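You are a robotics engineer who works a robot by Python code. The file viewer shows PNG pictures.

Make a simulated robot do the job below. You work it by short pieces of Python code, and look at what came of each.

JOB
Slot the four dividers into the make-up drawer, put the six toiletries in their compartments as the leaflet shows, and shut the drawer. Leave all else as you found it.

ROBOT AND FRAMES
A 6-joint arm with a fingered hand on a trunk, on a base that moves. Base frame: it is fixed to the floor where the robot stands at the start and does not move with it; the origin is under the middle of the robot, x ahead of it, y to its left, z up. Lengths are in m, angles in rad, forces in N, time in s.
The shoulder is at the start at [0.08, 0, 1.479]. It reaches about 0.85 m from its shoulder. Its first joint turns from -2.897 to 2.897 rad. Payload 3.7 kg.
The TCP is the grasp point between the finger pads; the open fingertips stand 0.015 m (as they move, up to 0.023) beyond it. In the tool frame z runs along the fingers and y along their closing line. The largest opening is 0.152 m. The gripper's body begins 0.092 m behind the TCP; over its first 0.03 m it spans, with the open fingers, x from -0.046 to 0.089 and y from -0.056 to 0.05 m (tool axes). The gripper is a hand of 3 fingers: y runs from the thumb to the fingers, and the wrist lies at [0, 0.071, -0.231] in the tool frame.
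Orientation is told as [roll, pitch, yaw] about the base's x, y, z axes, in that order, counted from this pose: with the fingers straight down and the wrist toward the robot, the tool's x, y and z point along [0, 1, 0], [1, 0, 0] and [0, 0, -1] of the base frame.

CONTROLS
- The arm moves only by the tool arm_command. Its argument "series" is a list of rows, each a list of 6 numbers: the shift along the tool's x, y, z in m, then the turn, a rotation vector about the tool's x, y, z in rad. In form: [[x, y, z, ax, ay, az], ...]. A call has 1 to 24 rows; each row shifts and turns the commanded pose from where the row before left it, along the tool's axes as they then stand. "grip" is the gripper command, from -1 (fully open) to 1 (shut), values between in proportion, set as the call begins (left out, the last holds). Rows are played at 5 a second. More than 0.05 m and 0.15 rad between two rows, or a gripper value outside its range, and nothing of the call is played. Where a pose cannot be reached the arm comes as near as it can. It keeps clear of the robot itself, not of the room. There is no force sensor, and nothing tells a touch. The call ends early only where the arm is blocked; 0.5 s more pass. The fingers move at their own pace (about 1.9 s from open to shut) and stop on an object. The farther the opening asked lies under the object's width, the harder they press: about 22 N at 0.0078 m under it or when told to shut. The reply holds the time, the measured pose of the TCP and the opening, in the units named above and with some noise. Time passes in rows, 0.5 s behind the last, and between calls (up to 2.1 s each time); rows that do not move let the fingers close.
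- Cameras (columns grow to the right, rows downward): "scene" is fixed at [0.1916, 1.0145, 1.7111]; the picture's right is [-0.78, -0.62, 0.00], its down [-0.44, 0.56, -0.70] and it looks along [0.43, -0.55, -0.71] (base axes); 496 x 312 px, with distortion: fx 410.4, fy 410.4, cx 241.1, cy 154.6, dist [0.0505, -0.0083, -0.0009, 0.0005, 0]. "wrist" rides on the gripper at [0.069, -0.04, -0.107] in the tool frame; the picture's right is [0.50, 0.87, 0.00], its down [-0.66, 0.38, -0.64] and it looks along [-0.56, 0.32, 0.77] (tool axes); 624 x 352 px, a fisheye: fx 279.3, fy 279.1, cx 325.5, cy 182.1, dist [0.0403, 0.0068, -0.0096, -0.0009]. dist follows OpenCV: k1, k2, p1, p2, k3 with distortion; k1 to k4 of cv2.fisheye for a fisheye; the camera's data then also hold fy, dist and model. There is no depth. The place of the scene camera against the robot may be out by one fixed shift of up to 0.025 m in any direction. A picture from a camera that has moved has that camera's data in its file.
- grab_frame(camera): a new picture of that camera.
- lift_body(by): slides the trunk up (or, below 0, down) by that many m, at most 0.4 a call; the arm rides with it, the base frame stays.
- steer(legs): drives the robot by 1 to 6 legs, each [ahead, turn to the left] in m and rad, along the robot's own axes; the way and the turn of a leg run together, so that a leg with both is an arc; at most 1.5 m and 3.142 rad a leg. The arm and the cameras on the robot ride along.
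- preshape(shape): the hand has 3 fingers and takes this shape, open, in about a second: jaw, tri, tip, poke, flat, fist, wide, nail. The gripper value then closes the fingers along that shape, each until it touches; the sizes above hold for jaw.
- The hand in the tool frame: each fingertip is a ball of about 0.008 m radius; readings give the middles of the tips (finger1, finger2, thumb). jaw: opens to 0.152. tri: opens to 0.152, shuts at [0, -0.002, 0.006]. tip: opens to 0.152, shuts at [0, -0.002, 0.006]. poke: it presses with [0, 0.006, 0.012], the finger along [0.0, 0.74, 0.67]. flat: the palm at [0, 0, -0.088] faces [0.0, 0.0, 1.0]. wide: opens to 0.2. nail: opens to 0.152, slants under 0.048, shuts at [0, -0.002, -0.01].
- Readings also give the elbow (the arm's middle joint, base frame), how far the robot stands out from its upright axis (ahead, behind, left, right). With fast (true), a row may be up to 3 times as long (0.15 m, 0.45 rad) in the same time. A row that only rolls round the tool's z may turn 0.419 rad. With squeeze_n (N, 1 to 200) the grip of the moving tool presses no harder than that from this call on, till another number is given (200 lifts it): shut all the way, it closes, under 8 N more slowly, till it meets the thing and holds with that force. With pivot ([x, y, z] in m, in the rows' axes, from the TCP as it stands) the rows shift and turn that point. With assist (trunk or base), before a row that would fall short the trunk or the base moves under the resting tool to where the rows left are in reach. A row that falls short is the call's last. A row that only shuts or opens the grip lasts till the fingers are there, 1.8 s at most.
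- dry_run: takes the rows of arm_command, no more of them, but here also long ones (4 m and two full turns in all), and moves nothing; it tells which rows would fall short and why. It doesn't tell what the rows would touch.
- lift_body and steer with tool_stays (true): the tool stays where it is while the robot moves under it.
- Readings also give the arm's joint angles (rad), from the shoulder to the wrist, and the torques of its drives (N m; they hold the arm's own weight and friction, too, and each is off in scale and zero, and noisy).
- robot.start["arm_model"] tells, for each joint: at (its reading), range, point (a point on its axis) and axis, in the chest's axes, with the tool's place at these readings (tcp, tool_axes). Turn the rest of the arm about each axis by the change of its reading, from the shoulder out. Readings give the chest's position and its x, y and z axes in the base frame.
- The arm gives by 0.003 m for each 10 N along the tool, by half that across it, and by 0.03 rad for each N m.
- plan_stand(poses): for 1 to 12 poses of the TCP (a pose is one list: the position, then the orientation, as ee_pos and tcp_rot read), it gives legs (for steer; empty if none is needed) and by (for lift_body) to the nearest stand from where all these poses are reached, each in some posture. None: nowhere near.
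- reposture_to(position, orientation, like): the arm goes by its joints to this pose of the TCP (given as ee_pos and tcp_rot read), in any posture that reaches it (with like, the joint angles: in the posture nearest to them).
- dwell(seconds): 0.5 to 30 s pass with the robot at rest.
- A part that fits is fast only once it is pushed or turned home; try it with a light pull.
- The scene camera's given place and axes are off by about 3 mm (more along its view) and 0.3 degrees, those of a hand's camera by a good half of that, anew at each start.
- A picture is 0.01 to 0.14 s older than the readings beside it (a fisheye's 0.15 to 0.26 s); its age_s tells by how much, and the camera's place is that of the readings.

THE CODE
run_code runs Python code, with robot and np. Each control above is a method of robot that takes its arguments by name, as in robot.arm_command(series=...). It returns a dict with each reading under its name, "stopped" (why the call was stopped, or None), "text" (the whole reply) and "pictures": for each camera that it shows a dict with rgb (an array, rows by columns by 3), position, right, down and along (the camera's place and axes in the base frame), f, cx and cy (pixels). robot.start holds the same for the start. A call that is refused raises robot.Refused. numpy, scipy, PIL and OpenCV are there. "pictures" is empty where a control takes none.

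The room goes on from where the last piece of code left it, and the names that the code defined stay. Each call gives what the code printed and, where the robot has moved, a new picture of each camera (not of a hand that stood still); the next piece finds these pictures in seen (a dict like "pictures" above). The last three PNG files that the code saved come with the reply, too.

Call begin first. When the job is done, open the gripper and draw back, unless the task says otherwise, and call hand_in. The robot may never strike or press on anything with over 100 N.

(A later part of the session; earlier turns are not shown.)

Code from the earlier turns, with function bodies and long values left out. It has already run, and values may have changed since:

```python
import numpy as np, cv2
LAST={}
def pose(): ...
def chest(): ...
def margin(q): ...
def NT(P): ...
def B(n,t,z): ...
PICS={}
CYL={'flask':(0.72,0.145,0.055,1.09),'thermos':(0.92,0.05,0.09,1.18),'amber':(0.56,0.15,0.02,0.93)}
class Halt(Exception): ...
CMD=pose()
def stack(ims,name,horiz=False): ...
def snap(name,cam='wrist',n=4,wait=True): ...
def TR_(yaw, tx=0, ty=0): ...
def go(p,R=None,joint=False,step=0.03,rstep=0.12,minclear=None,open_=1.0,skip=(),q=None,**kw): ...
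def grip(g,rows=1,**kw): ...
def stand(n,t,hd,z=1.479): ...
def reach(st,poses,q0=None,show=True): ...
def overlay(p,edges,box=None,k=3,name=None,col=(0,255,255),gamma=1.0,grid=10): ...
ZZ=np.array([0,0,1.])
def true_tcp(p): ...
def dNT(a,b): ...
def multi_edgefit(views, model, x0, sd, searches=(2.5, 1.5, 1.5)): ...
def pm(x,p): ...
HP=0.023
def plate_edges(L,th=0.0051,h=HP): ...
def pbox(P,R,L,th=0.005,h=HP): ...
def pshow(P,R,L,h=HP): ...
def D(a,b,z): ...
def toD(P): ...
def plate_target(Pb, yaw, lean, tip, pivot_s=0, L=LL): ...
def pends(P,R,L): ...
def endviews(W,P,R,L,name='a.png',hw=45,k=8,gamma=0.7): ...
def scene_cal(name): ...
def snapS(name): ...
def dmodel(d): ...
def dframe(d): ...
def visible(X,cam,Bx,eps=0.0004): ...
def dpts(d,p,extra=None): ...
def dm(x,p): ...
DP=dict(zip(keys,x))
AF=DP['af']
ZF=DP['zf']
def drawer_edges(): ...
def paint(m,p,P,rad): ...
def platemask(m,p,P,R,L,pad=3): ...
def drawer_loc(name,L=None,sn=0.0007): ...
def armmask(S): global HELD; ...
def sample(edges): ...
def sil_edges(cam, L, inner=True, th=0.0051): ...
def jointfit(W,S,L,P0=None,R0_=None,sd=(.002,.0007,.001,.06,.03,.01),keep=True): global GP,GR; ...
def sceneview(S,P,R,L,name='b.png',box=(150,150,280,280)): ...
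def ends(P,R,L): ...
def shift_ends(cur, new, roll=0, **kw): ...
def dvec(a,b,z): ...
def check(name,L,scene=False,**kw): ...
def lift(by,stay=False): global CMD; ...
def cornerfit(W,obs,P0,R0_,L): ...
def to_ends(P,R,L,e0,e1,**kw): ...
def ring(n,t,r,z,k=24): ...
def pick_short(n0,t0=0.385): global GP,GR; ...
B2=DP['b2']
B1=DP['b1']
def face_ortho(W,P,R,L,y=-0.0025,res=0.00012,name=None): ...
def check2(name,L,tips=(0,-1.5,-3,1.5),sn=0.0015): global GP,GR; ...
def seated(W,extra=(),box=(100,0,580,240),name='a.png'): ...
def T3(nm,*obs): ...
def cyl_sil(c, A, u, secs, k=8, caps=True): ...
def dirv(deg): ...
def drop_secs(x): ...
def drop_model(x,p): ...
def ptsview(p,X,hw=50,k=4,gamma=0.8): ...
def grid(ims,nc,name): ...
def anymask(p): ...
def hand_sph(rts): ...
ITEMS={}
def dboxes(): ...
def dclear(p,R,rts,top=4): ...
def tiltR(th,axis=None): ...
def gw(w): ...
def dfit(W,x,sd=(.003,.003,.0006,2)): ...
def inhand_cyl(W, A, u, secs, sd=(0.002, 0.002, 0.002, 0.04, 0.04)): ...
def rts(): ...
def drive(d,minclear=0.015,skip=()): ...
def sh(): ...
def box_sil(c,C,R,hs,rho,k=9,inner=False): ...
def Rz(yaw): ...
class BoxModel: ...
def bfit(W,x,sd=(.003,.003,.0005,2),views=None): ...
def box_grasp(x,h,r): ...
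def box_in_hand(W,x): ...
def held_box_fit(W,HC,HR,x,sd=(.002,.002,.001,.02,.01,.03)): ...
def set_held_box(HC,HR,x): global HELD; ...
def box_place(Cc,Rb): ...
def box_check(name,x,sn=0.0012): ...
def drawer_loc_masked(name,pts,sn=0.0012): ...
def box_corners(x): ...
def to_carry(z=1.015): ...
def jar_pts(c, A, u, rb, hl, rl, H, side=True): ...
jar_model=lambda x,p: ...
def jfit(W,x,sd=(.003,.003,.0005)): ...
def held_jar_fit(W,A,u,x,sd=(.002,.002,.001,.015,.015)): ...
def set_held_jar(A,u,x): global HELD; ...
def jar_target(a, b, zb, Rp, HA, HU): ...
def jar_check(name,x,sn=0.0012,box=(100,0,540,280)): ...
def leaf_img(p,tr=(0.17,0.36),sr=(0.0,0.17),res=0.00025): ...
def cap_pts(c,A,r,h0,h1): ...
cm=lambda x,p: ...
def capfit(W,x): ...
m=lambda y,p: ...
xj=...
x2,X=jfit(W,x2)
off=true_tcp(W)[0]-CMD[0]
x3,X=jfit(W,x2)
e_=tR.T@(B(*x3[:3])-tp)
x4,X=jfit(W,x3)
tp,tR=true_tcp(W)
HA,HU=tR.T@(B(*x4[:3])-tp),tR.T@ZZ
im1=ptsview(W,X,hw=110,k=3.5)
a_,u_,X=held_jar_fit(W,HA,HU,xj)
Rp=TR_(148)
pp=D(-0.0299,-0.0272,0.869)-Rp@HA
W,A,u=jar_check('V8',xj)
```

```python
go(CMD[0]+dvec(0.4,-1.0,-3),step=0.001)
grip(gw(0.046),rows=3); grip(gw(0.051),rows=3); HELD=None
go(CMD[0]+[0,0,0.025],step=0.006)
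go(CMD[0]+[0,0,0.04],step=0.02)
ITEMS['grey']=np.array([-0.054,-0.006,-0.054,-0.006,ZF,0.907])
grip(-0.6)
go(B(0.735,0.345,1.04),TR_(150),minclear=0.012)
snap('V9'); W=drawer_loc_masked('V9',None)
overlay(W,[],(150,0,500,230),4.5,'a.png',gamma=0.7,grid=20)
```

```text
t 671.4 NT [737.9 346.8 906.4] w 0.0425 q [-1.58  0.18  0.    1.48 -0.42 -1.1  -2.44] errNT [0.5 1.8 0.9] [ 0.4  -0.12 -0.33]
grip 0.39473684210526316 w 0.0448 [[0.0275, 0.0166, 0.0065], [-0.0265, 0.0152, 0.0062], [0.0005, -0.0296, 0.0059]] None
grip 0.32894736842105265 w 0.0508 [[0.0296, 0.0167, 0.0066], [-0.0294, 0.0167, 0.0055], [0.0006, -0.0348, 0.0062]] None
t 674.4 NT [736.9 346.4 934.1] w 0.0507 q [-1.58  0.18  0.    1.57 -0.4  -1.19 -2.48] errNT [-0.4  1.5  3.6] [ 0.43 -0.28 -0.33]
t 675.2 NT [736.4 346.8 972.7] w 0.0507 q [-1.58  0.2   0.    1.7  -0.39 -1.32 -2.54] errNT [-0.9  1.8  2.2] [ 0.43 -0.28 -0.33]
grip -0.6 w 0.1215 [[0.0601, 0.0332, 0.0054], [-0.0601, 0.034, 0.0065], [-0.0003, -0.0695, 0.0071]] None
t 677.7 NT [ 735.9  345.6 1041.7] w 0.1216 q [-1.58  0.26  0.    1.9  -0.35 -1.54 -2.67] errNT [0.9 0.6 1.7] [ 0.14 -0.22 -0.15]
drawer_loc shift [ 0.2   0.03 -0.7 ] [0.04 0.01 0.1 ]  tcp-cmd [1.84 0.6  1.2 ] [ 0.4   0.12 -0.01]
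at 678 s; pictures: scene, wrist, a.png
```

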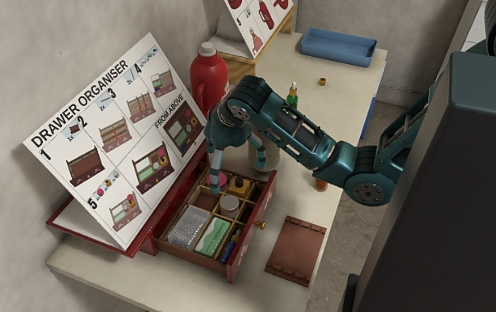

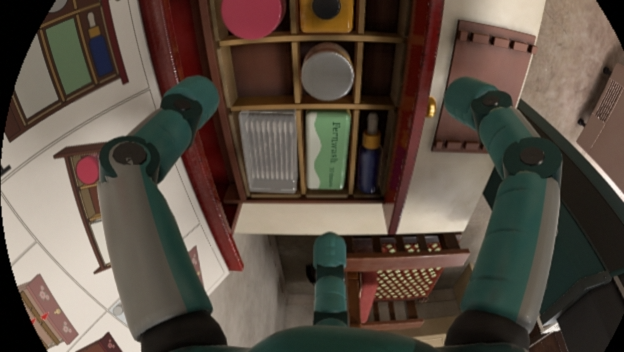

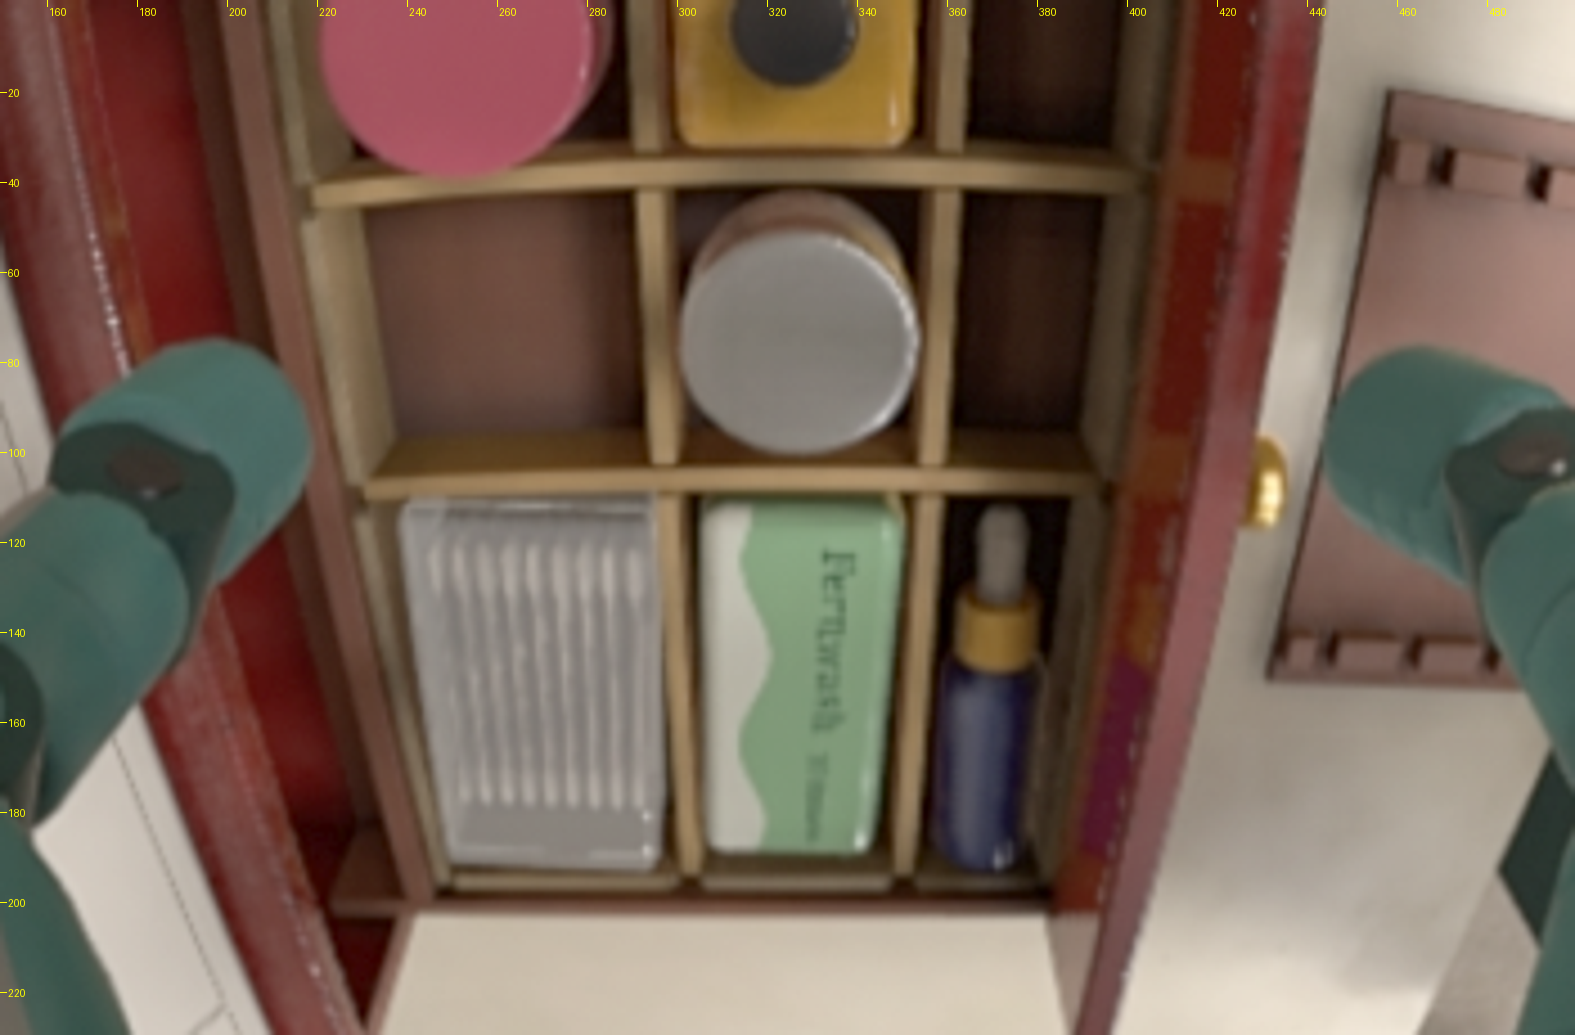

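```python
go(B(0.735,0.40,1.02),TR_(105),minclear=0.012)
snap('V10'); Wb=drawer_loc_masked('V10',None); Wa=PICS['V9']; S=snapS('V10s')
def top_rect(x,p):
    C=B(x[0],x[1],x[2]); R=Rz(x[3]); L,Wd=x[4]/2,x[5]/2; E=[((-L,-Wd,0),(L,-Wd,0),12),((-L,Wd,0),(L,Wd,0),12),((-L,-Wd,0),(-L,Wd,0),8),((L,-Wd,0),(L,Wd,0),8)]
    X,Dv=sample(E); return X@R.T+C,Dv@R.T
E=[]
def rect(a,b,z,L,Wd,yaw=90): 
    C=D(a,b,z); R=Rz(yaw); c=[C+R@[s*L/2,t*Wd/2,0] for s,t in((1,1),(1,-1),(-1,-1),(-1,1))]; return [(c[i],c[(i+1)%4],(255,0,0)) for i in range(4)]
E=rect(0.0359,0.0645,ZF+0.034,0.1057,0.0574,87.5)+rect(-0.0294,0.0668,ZF+0.026,0.102,0.043,87.8)+rect(-0.0296,-0.0938,ZF+0.0375,0.0468,0.0411)
for a,b,r,h in ((0.0344,-0.0919,0.0268,0.0347),(-0.030,-0.030,0.0238,0.0403),(-0.0296,-0.0938,0.0104,0.0575)):
    n_,t_,_=NT(D(a,b,0)); E+=[e+((255,0,0),) for e in ring(n_,t_,r,ZF+h)]
E+=[(D(a+s*0.00225,-0.127,ZF+HP),D(a+s*0.00225,0.127,ZF+HP),(0,255,255)) for a in(0,AF) for s in(-1,1)]+[(D(-0.1,b+s*0.00225,ZF+HP),D(0.072,b+s*0.00225,ZF+HP),(0,255,255)) for b in(B1,B2) for s in(-1,1)]
stack([overlay(Wa,E,(150,0,500,210),4,gamma=0.7,grid=0),overlay(Wb,E,(110,0,460,210),4,gamma=0.7,grid=0)],'a.png')
stack([overlay(S,E,(150,160,290,280),6,gamma=0.7,grid=0),overlay(S,[],(150,160,290,280),6,gamma=0.7,grid=0)],'b.png',True)
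```

```text
t 679.9 NT [ 734.9  402.1 1021.5] w 0.1216 q [-1.79  0.38  0.    1.62 -0.75 -1.89 -1.85] errNT [-0.1  2.1  1.5] [-0.03 -0.3  -0.13]
drawer_loc shift [-0.34 -0.18 -0.5 ] [-0.07  0.05 -0.12]  tcp-cmd [0.71 0.78 0.7 ] [ 0.15 -0.2   0.01]
at 680 s; pictures: scene, wrist, a.png, b.png
```

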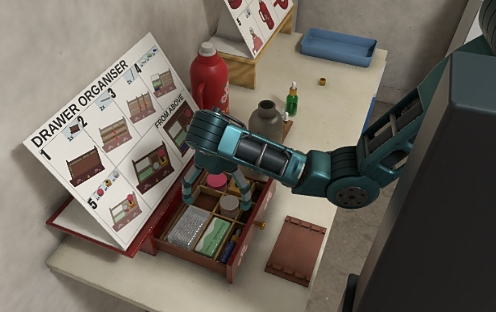

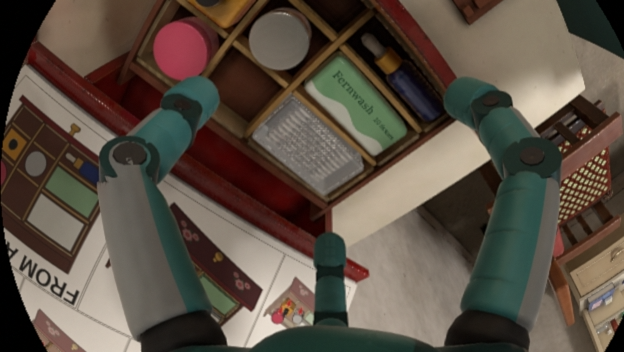

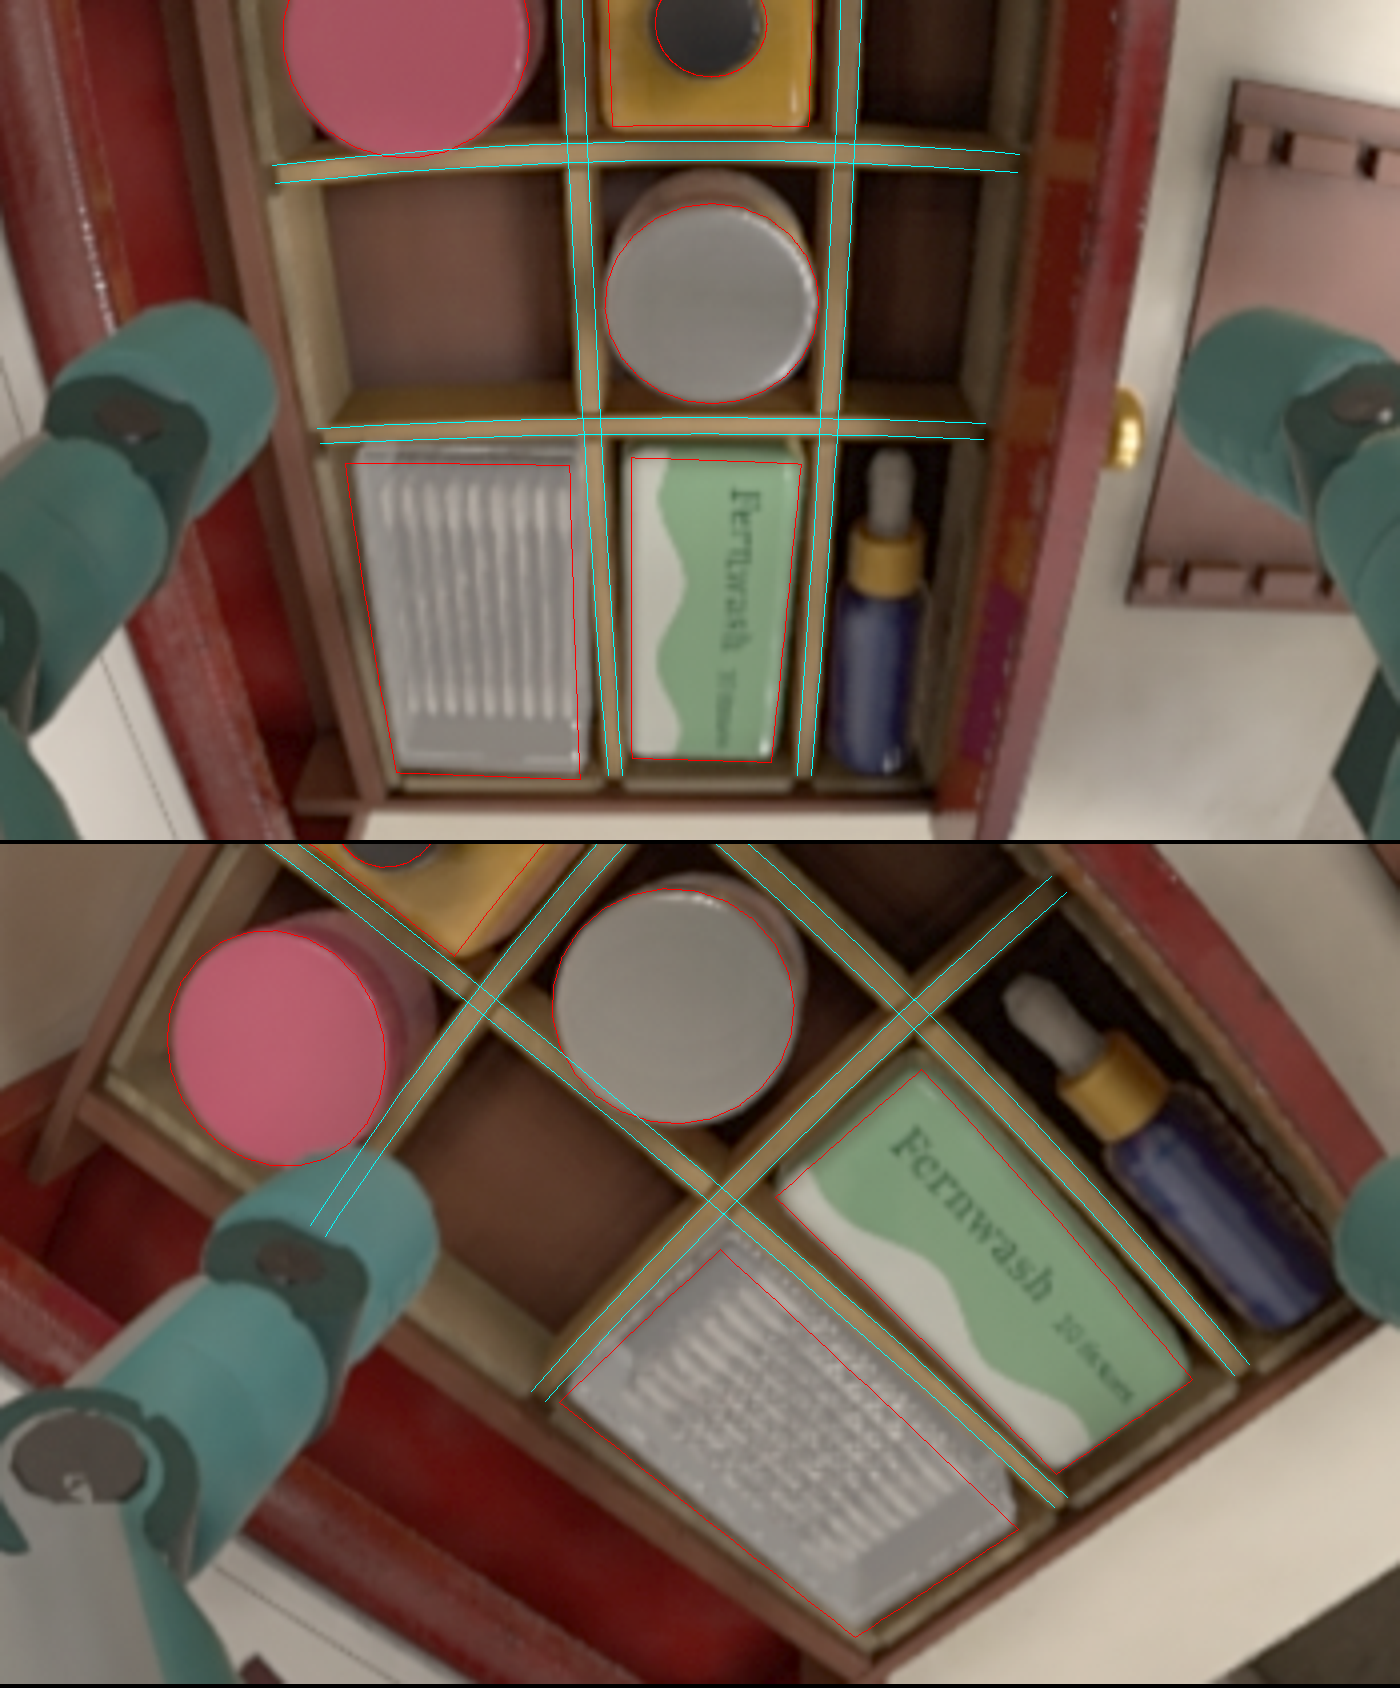

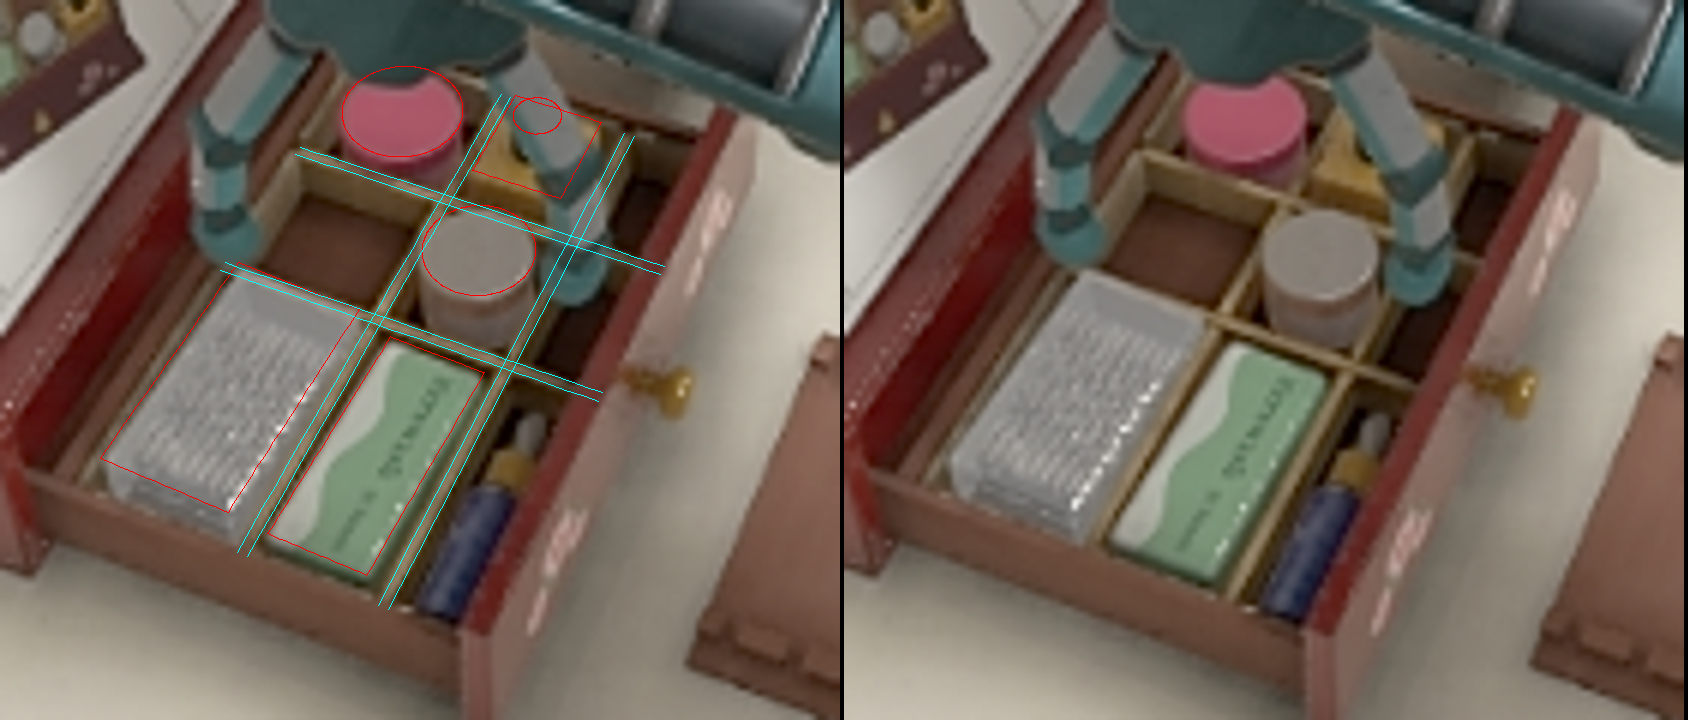

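```python
for st in (0.365,0.5,0.6):
  for yaw,th in ((120,25),(120,35),(120,45)):
    R=tiltR(-th)@TR_(yaw); o=reach(stand(0.317,st+0.08,-88),[('a',B(0.60,0.377,0.96),R),('b',B(0.60,0.377,0.903),R),('c',B(0.72,0.377,0.903),R),('d',B(0.825,0.377,0.903),R)],show=False)
    print(st,yaw,th,[None if q is None else round(margin(q),2) for q in o],[k for k in dclear(B(0.825,0.377,0.903),R,0.007,30) if k[1] in('cab','leaflet')])
E=[(D(a,b,0.86),D(a,b,0.944),c) for a,c in((0.09,(0,255,0)),(0.10,(0,255,255)),(0.11,(255,255,0))) for b in(-0.147,0.147)]
grid([overlay(PICS['V9'],E,(190,160,290,280),6,gamma=0.6),overlay(PICS['T9'],E,(110,30,270,150),5,gamma=0.6),overlay(S,E,(125,210,185,270),11,gamma=0.6),overlay(PICS['U10'],E,(160,160,300,280),5,gamma=0.5)],2,'a.png')
```

```text
0.365 120 25 [None, np.float64(0.01), np.float64(0.34), np.float64(0.66)] [(13.1, 'cab', 'f2.1.0.8'), (16.4, 'leaflet', 'f1.1.0.8')]
0.365 120 35 [None, None, np.float64(0.26), np.float64(0.58)] [(19.7, 'cab', 'f2.1.0.7'), (22.4, 'leaflet', 'f1.1.0.8')]
0.365 120 45 [None, None, np.float64(0.22), np.float64(0.53)] [(25.3, 'cab', 'f2.1.0.5'), (27.6, 'leaflet', 'f1.1.0.8')]
0.5 120 25 [None, None, np.float64(0.33), np.float64(0.65)] [(13.1, 'cab', 'f2.1.0.8'), (16.4, 'leaflet', 'f1.1.0.8')]
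0.5 120 35 [None, None, np.float64(0.25), np.float64(0.57)] [(19.7, 'cab', 'f2.1.0.7'), (22.4, 'leaflet', 'f1.1.0.8')]
0.5 120 45 [None, None, np.float64(0.21), np.float64(0.52)] [(25.3, 'cab', 'f2.1.0.5'), (27.6, 'leaflet', 'f1.1.0.8')]
0.6 120 25 [np.float64(0.15), np.float64(0.16), np.float64(0.44), np.float64(0.75)] [(13.1, 'cab', 'f2.1.0.8'), (16.4, 'leaflet', 'f1.1.0.8')]
0.6 120 35 [None, None, np.float64(0.37), np.float64(0.67)] [(19.7, 'cab', 'f2.1.0.7'), (22.4, 'leaflet', 'f1.1.0.8')]
0.6 120 45 [np.float64(0.06), np.float64(0.11), np.float64(0.34), np.float64(0.63)] [(25.3, 'cab', 'f2.1.0.5'), (27.6, 'leaflet', 'f1.1.0.8')]
at 680 s; pictures: a.png
```

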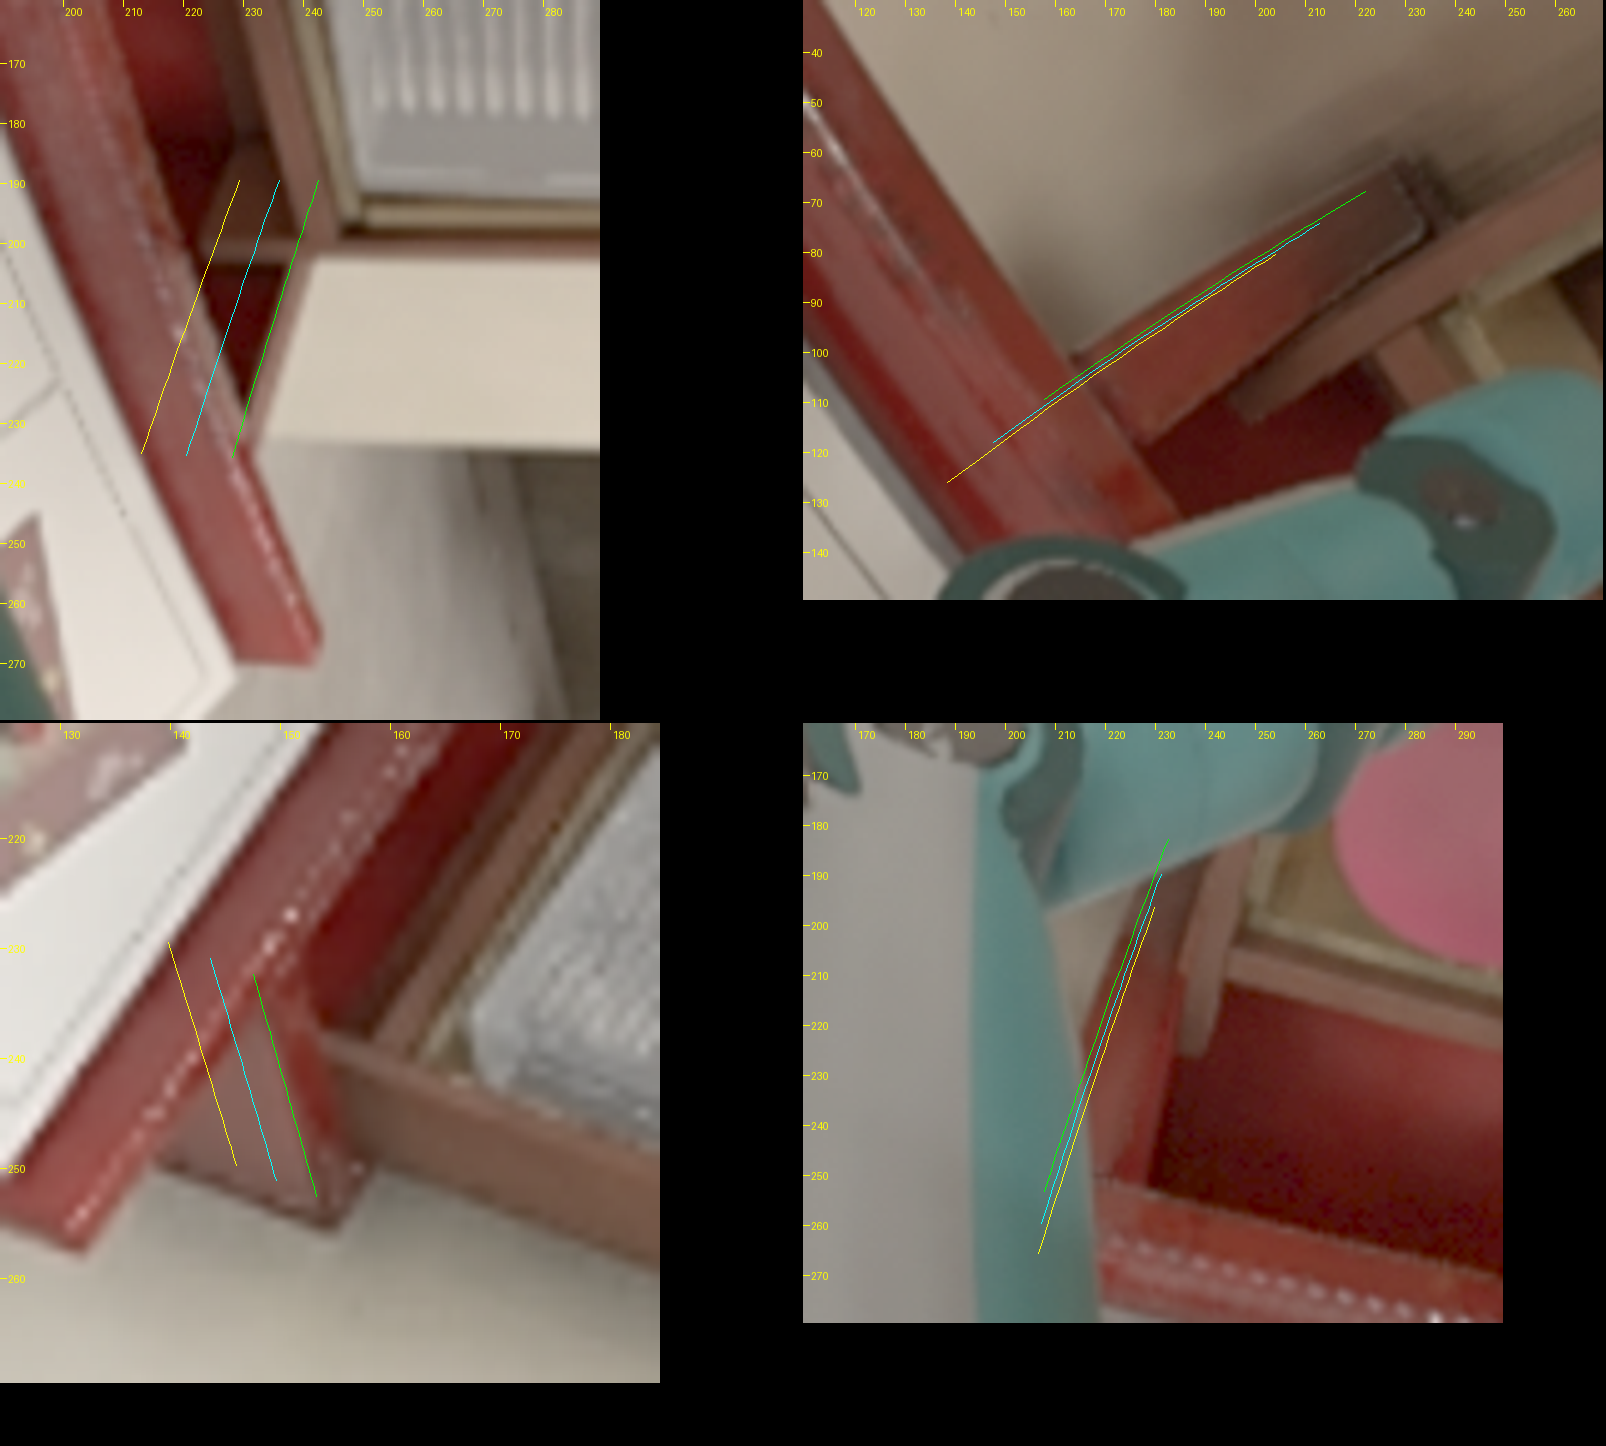

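```python
T3('knob',(PICS['U10'],(523.5,42.5)),(PICS['U11'],(409,72)),(S,(262.5,225)))
Rk=tiltR(-17)@TR_(120)
reach(chest(),[('a',B(0.61,0.377,0.97),Rk),('b',B(0.606,0.377,0.903),Rk),('d',B(0.805,0.377,0.903),Rk)])
go(B(0.66,0.385,1.0),TR_(120),minclear=0.012)
grip(1.0,squeeze_n=16)
go(B(0.61,0.377,0.975),tiltR(-10)@TR_(120),minclear=0.012)
go(B(0.604,0.377,0.935),Rk,step=0.012,minclear=0.006)
go(B(0.604,0.377,0.903),Rk,step=0.008,minclear=0.003)
W=snap('Z0'); S=snapS('Z0s'); print(dNT(true_tcp(W),CMD),LAST['joint torques'])
grid([overlay(W,[e+((255,0,0),) for e in [(B(0.631,0.365,0.899),B(0.631,0.389,0.899)),(B(0.631,0.377,0.887),B(0.631,0.377,0.911))]],(200,60,460,260),3.5,gamma=0.7),overlay(S,[],(220,170,320,270),7,gamma=0.8)],2,'a.png')
```

```text
knob [636.9 377.5 899.3] [array([ 1.7, -0.5]), array([-2.1,  0.1]), array([0.3, 0.1])]
   a (array([-1.9 , -0.26,  0.  ,  2.12, -0.8 , -1.47, -1.71]), np.float64(0.12))
   b (array([-1.91, -0.28,  0.  ,  1.88, -0.83, -1.3 , -1.51]), np.float64(0.1))
   d (array([-1.72,  0.3 ,  0.  ,  1.22, -0.81, -1.11, -1.58]), np.float64(0.68))
t 681.7 NT [ 660.8  386.6 1000.5] w 0.1216 q [-1.79  0.11  0.    1.94 -0.68 -1.78 -2.07] errNT [0.8 1.6 0.5] [ 0.3   0.04 -0.12]
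grip 1.0 w 0.0 [[0.0052, 0.0035, 0.0071], [-0.0059, 0.0034, 0.006], [-0.0002, -0.0066, 0.0061]] None
t 688.1 NT [609.6 377.3 975.4] w 0.0 q [-1.86 -0.18  0.    2.12 -0.74 -1.6  -1.86] errNT [-0.4  0.3  0.4] [ 0.05 -0.2  -0.07]
t 689.9 NT [606.4 377.4 936. ] w 0.0 q [-1.91 -0.28  0.    2.01 -0.81 -1.39 -1.6 ] errNT [2.4 0.4 1. ] [ 0.2  -0.16 -0.08]
t 691.2 NT [605.1 378.9 904.2] w 0.0 q [-1.92 -0.28  0.    1.89 -0.83 -1.31 -1.5 ] errNT [1.1 1.9 1.2] [ 0.2  -0.16 -0.08]
(array([ 1.59,  1.7 , -1.17]), array([ 0.31, -0.06, -0.22])) [0.31, 2.31, 0.62, 5.16, -0.72, 0.19, 0.04]
at 692 s; pictures: scene, wrist, a.png
```

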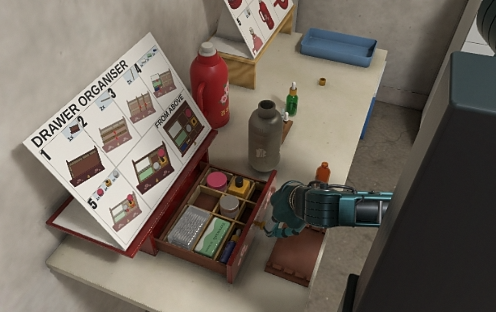

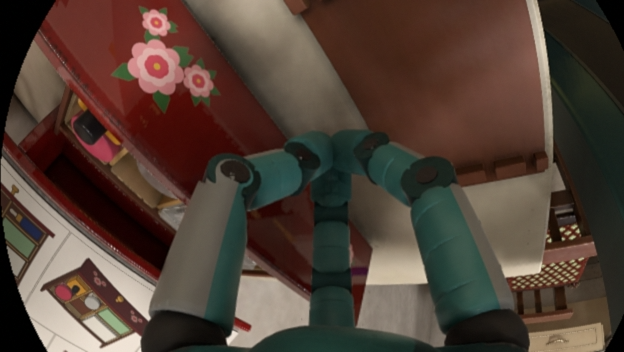

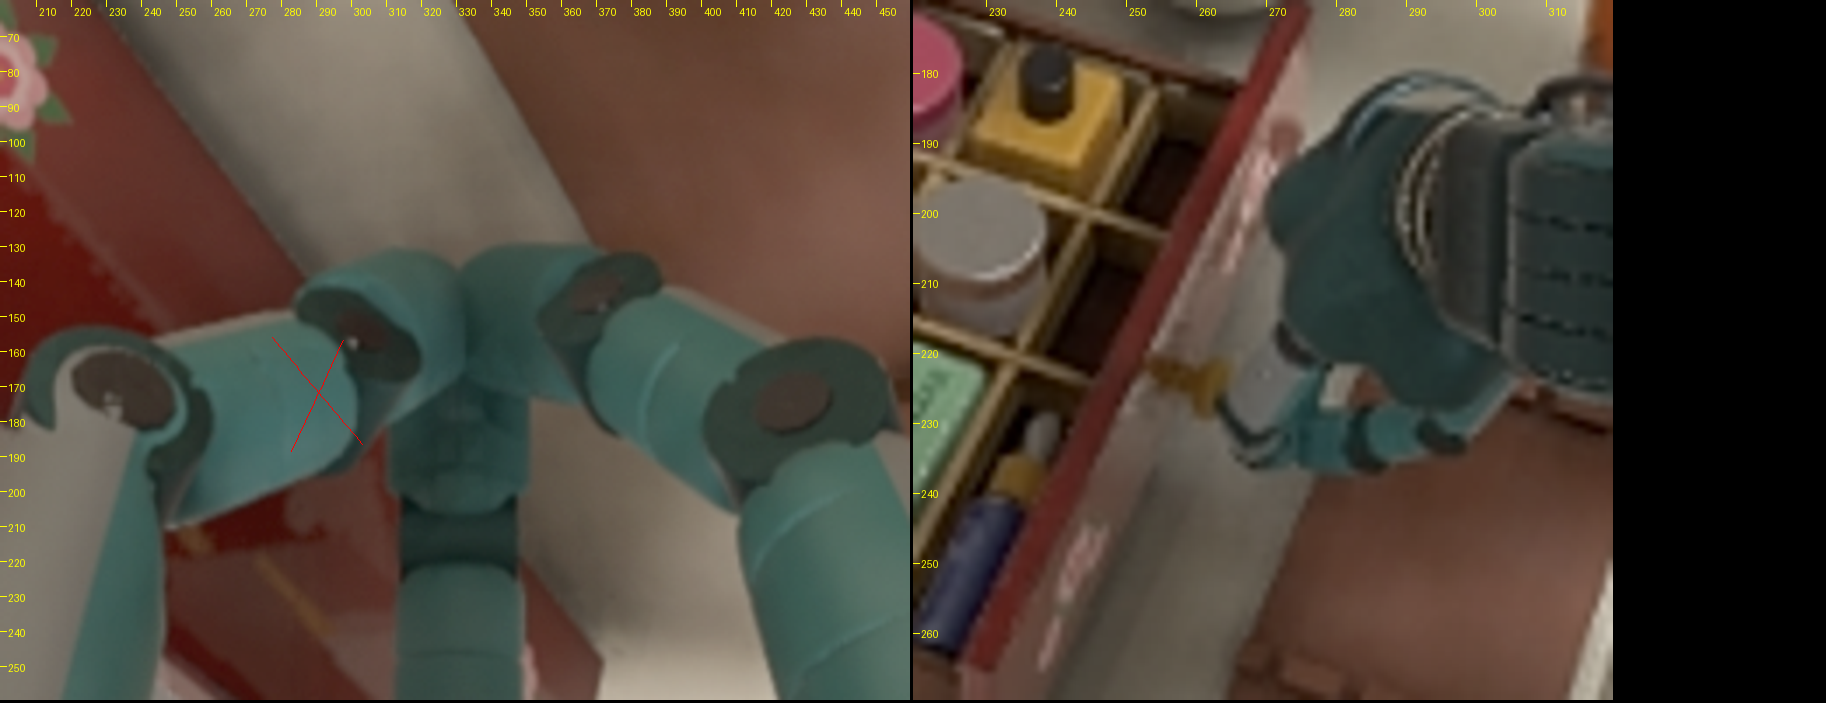

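```python
def panel_shift(S,g0):
    # travel of the front panel's top edges, from the scene camera
    f0=DP['afr']-DP['ft']; Ed=[((f0,-0.147,DP['fz']),(f0,0.147,DP['fz']),20),((DP['afr'],-0.147,DP['fz']),(DP['afr'],0.147,DP['fz']),20),((f0,0.147,0.862),(f0,0.147,0.935),8),((DP['afr'],0.147,0.9),(DP['afr'],0.147,0.935),5)]
    X,Dv=sample(Ed); o,Rd=dframe(DP); m=lambda y,p:((X+[y[0],0,0])@Rd.T+o,Dv@Rd.T)
    y=multi_edgefit([(S,armmask(S))],m,[g0],[0.004],searches=(2.5,1.5,1.5)); return y[0],m(y,S)[0]
g,X=panel_shift(S,0); print('travel',g)
go(B(0.625,0.376,0.9035),Rk,step=0.002); print(LAST['joint torques'])
go(B(0.70,0.376,0.9035),Rk,step=0.005); print(LAST['joint torques'])
S=snapS('Z1s'); g,X=panel_shift(S,0.085); print('travel',g,NT(pose()[0]))
ptsview(S,X,hw=75,k=7).save('a.png')
```

```text
travel 0.000424858405503159
t 694.0 NT [624.5 377.  903.7] w 0.0 q [-1.87 -0.23  0.    1.85 -0.82 -1.29 -1.54] errNT [-0.5  1.   0.2] [ 0.09  0.04 -0.17]
[0.91, 4.84, 0.86, 5.69, -1.06, 0.9, 0.27]
t 697.4 NT [700.6 376.5 903.3] w 0.0 q [-1.79 -0.01  0.    1.64 -0.8  -1.23 -1.61] errNT [ 0.6  0.4 -0.2] [ 0.09  0.16 -0.18]
[0.4, 8.07, 1.04, 5.32, -1.0, 0.95, 0.28]
travel 0.0822143116876047 [0.7006 0.3765 0.9033]
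at 697 s; pictures: scene, wrist, a.png
```

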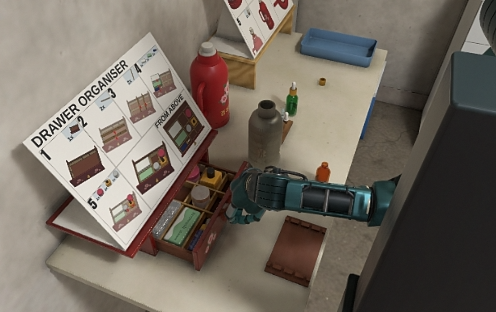

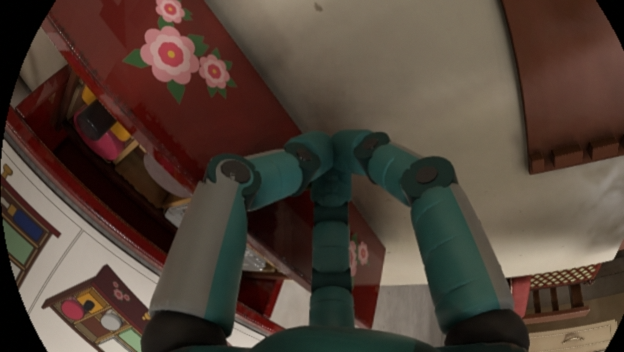

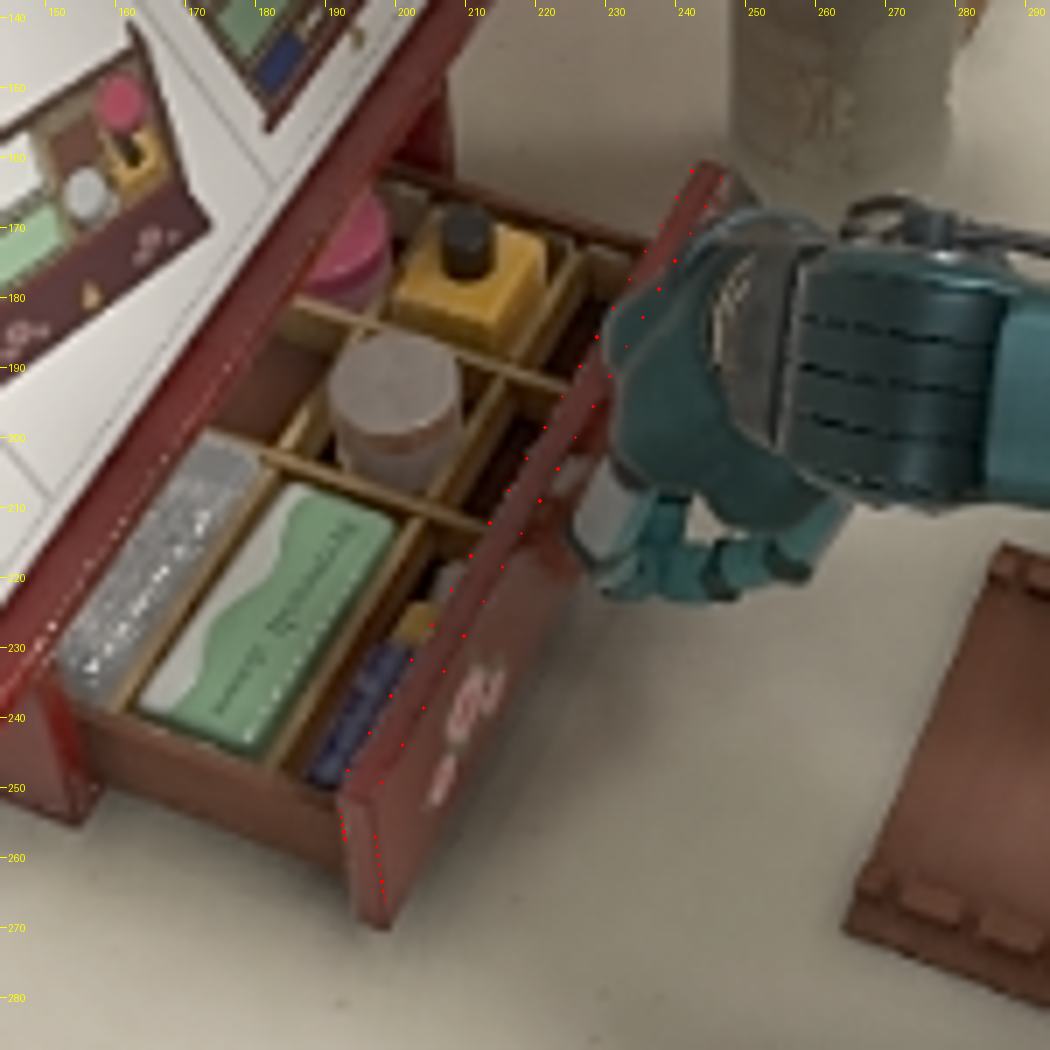

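```python
go(B(0.792,0.376,0.9035),Rk,step=0.005); print(LAST['joint torques'])
S=snapS('Z2s'); W=snap('Z2'); g,X=panel_shift(S,0.174); print('travel',g,NT(pose()[0]),dclear(*pose(),0.007,30)[-1:],[k for k in dclear(*pose(),0.007,30) if k[1] in('cab','leaflet')])
grid([overlay(S,[],(130,140,230,270),6.5,gamma=0.7),overlay(W,[],(0,0,260,220),3.8,gamma=0.6,grid=20)],2,'a.png')
```

```text
t 701.7 NT [790.9 376.6 903.3] w 0.0 q [-1.73  0.26  0.    1.28 -0.8  -1.13 -1.59] errNT [-1.1  0.6 -0.2] [ 0.09  0.16 -0.3 ]
[-0.04, 12.07, 0.97, 6.4, -0.93, 1.16, 0.41]
travel 0.17400040824633312 [0.791  0.3767 0.9034] [(121.2, 'drawer5', 'f0.2.0.0')] [(40.5, 'cab', 'f1.2.0.0'), (40.7, 'leaflet', 'f1.1.0.8')]
at 702 s; pictures: scene, wrist, a.png
```

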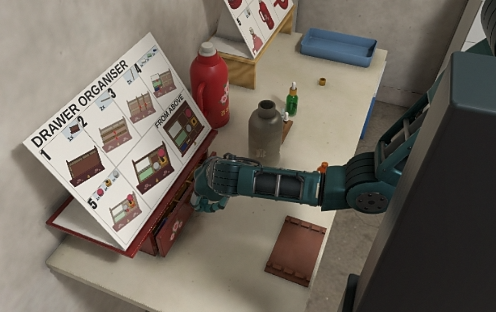

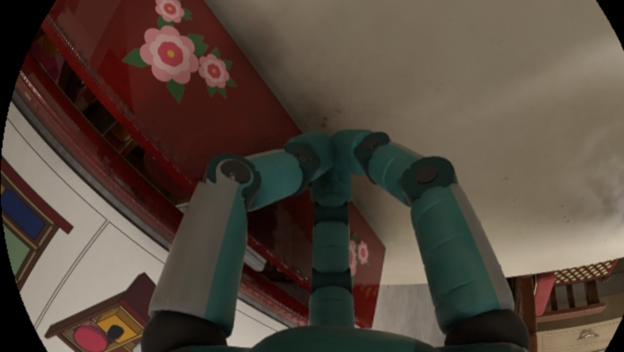

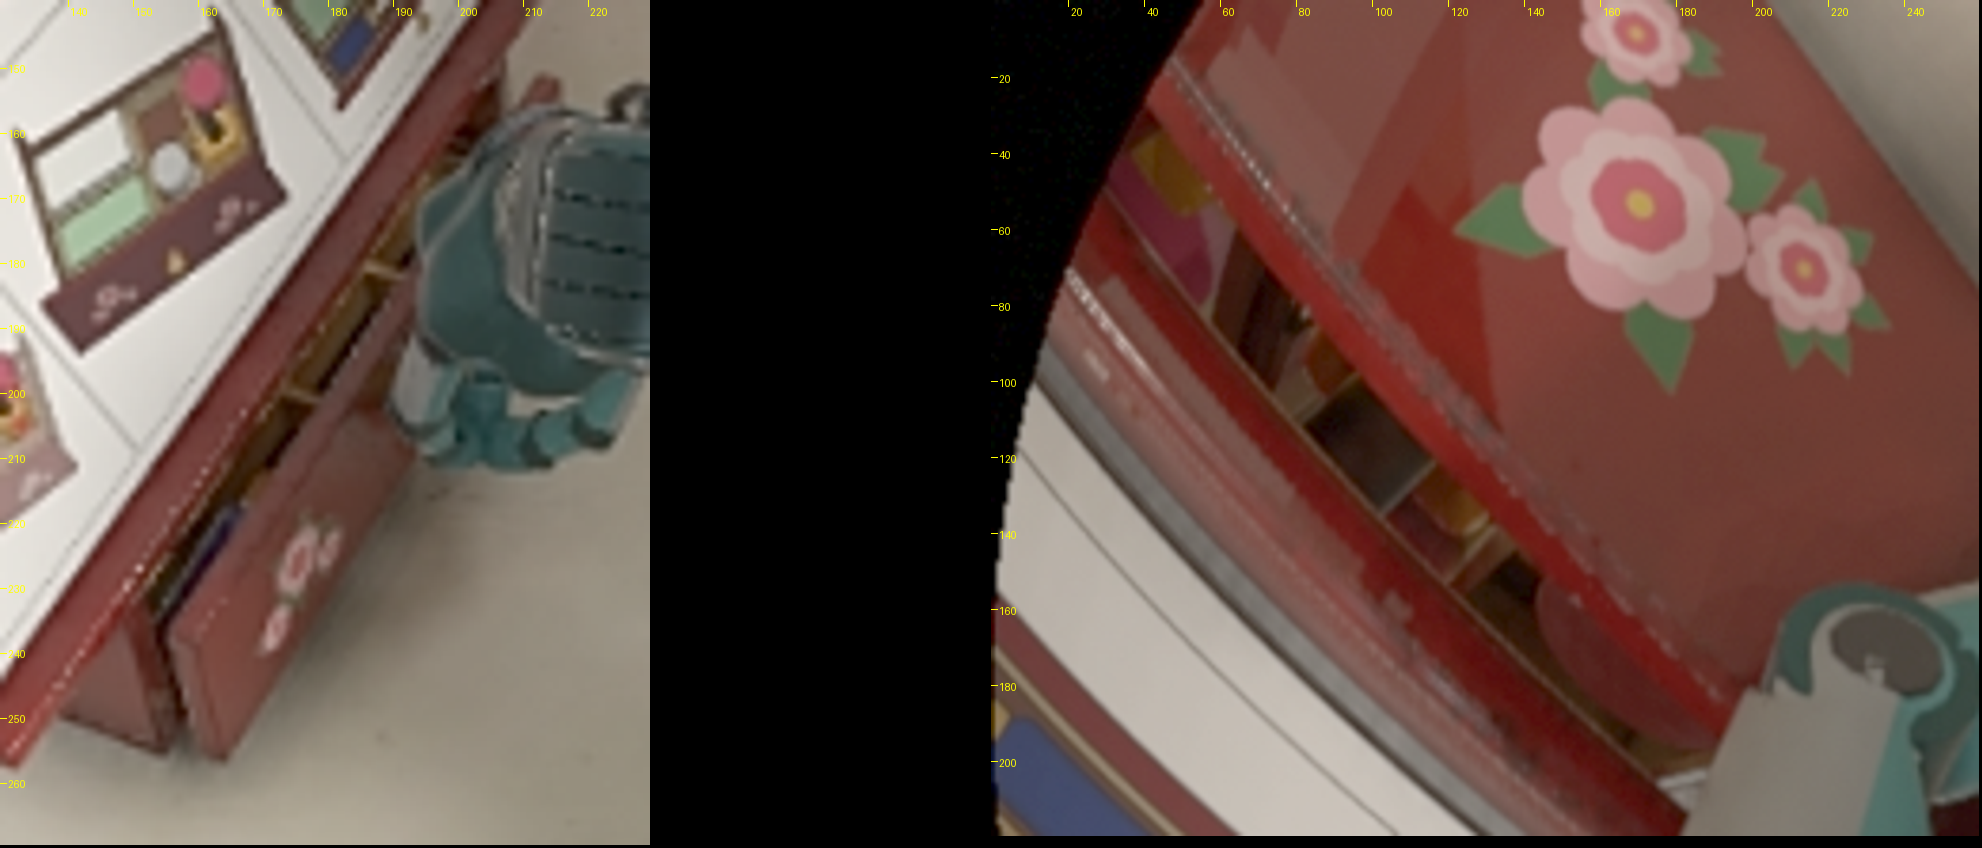

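```python
tq0=np.array(LAST['joint torques']); n=0.792
for i in range(14):
    n+=0.0015; go(B(n,0.376,0.9035),Rk,step=0.0015,verbose=False); dq=np.array(LAST['joint torques'])-tq0
    print(round(n,4),np.round(NT(pose()[0]),4),np.round(dq,2),LAST['fingertips'])
    if np.linalg.norm(dq[4:7])>1.0 or abs(dq[1])>4: break
S=snapS('Z3s'); W=snap('Z3'); g,X=panel_shift(S,n-0.618-0.002); print('travel',g)
grid([overlay(S,[],(130,140,230,270),6.5,gamma=0.7),overlay(W,[],(0,0,260,220),3.8,gamma=0.6,grid=20)],2,'a.png')
```

```text
0.7935 [0.7927 0.3761 0.9046] [ 0.28  0.44 -0.11 -0.51 -0.11  0.06 -0.05] [[0.0052, 0.0035, 0.0071], [-0.0061, 0.0023, 0.0066], [-0.0005, -0.0065, 0.0058]]
0.795 [0.7945 0.3764 0.9031] [ 0.1   0.6   0.06 -0.31 -0.02  0.11  0.01] [[0.0052, 0.0035, 0.0071], [-0.0061, 0.0023, 0.0066], [-0.0005, -0.0065, 0.0058]]
0.7965 [0.7958 0.3764 0.9043] [ 0.14  0.74 -0.19 -0.27 -0.17  0.01 -0.05] [[0.0052, 0.0035, 0.0071], [-0.0061, 0.0023, 0.0066], [-0.0005, -0.0065, 0.0058]]
0.798 [0.797  0.3766 0.9042] [ 0.39  0.73  0.25 -0.27 -0.18  0.05 -0.03] [[0.0052, 0.0035, 0.0071], [-0.0061, 0.0023, 0.0066], [-0.0005, -0.0065, 0.0058]]
0.7995 [0.7996 0.3763 0.9039] [-0.2   1.07 -0.01  0.07 -0.1   0.14 -0.02] [[0.0052, 0.0035, 0.0071], [-0.0061, 0.0023, 0.0066], [-0.0005, -0.0065, 0.0058]]
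0.801 [0.8011 0.3771 0.9042] [ 0.44  0.94  0.1   0.17 -0.13  0.05 -0.06] [[0.0052, 0.0035, 0.0071], [-0.0061, 0.0023, 0.0066], [-0.0005, -0.0065, 0.0058]]
0.8025 [0.8012 0.3777 0.9038] [ 0.43  0.72 -0.29 -0.26 -0.14  0.07 -0.05] [[0.0052, 0.0035, 0.0071], [-0.0061, 0.0023, 0.0066], [-0.0005, -0.0065, 0.0058]]
0.804 [0.8033 0.3764 0.9038] [ 0.05  0.63  0.02 -0.19 -0.12  0.02 -0.02] [[0.0052, 0.0035, 0.0071], [-0.0061, 0.0023, 0.0066], [-0.0005, -0.0065, 0.0058]]
0.8055 [0.8039 0.3756 0.9035] [ 0.23  1.32 -0.04 -0.15 -0.16  0.12 -0.02] [[0.0052, 0.0035, 0.0071], [-0.0061, 0.0023, 0.0066], [-0.0005, -0.0065, 0.0058]]
0.807 [0.8055 0.3757 0.9031] [-0.13  2.15 -0.13  0.19 -0.27  0.32  0.21] [[0.0052, 0.0035, 0.0071], [-0.0061, 0.0023, 0.0066], [-0.0005, -0.0065, 0.0058]]
0.8085 [0.8055 0.3756 0.9031] [-0.16  2.92  0.02  0.65 -0.26  0.81  0.35] [[0.0052, 0.0035, 0.0071], [-0.0061, 0.0023, 0.0066], [-0.0005, -0.0065, 0.0058]]
0.81 [0.8057 0.3755 0.903 ] [ 0.88  4.25  0.06  1.05 -0.3   1.25  0.37] [[0.0052, 0.0035, 0.0071], [-0.0061, 0.0023, 0.0066], [-0.0005, -0.0065, 0.0058]]
travel 0.1943917515750748
at 709 s; pictures: scene, wrist, a.png
```

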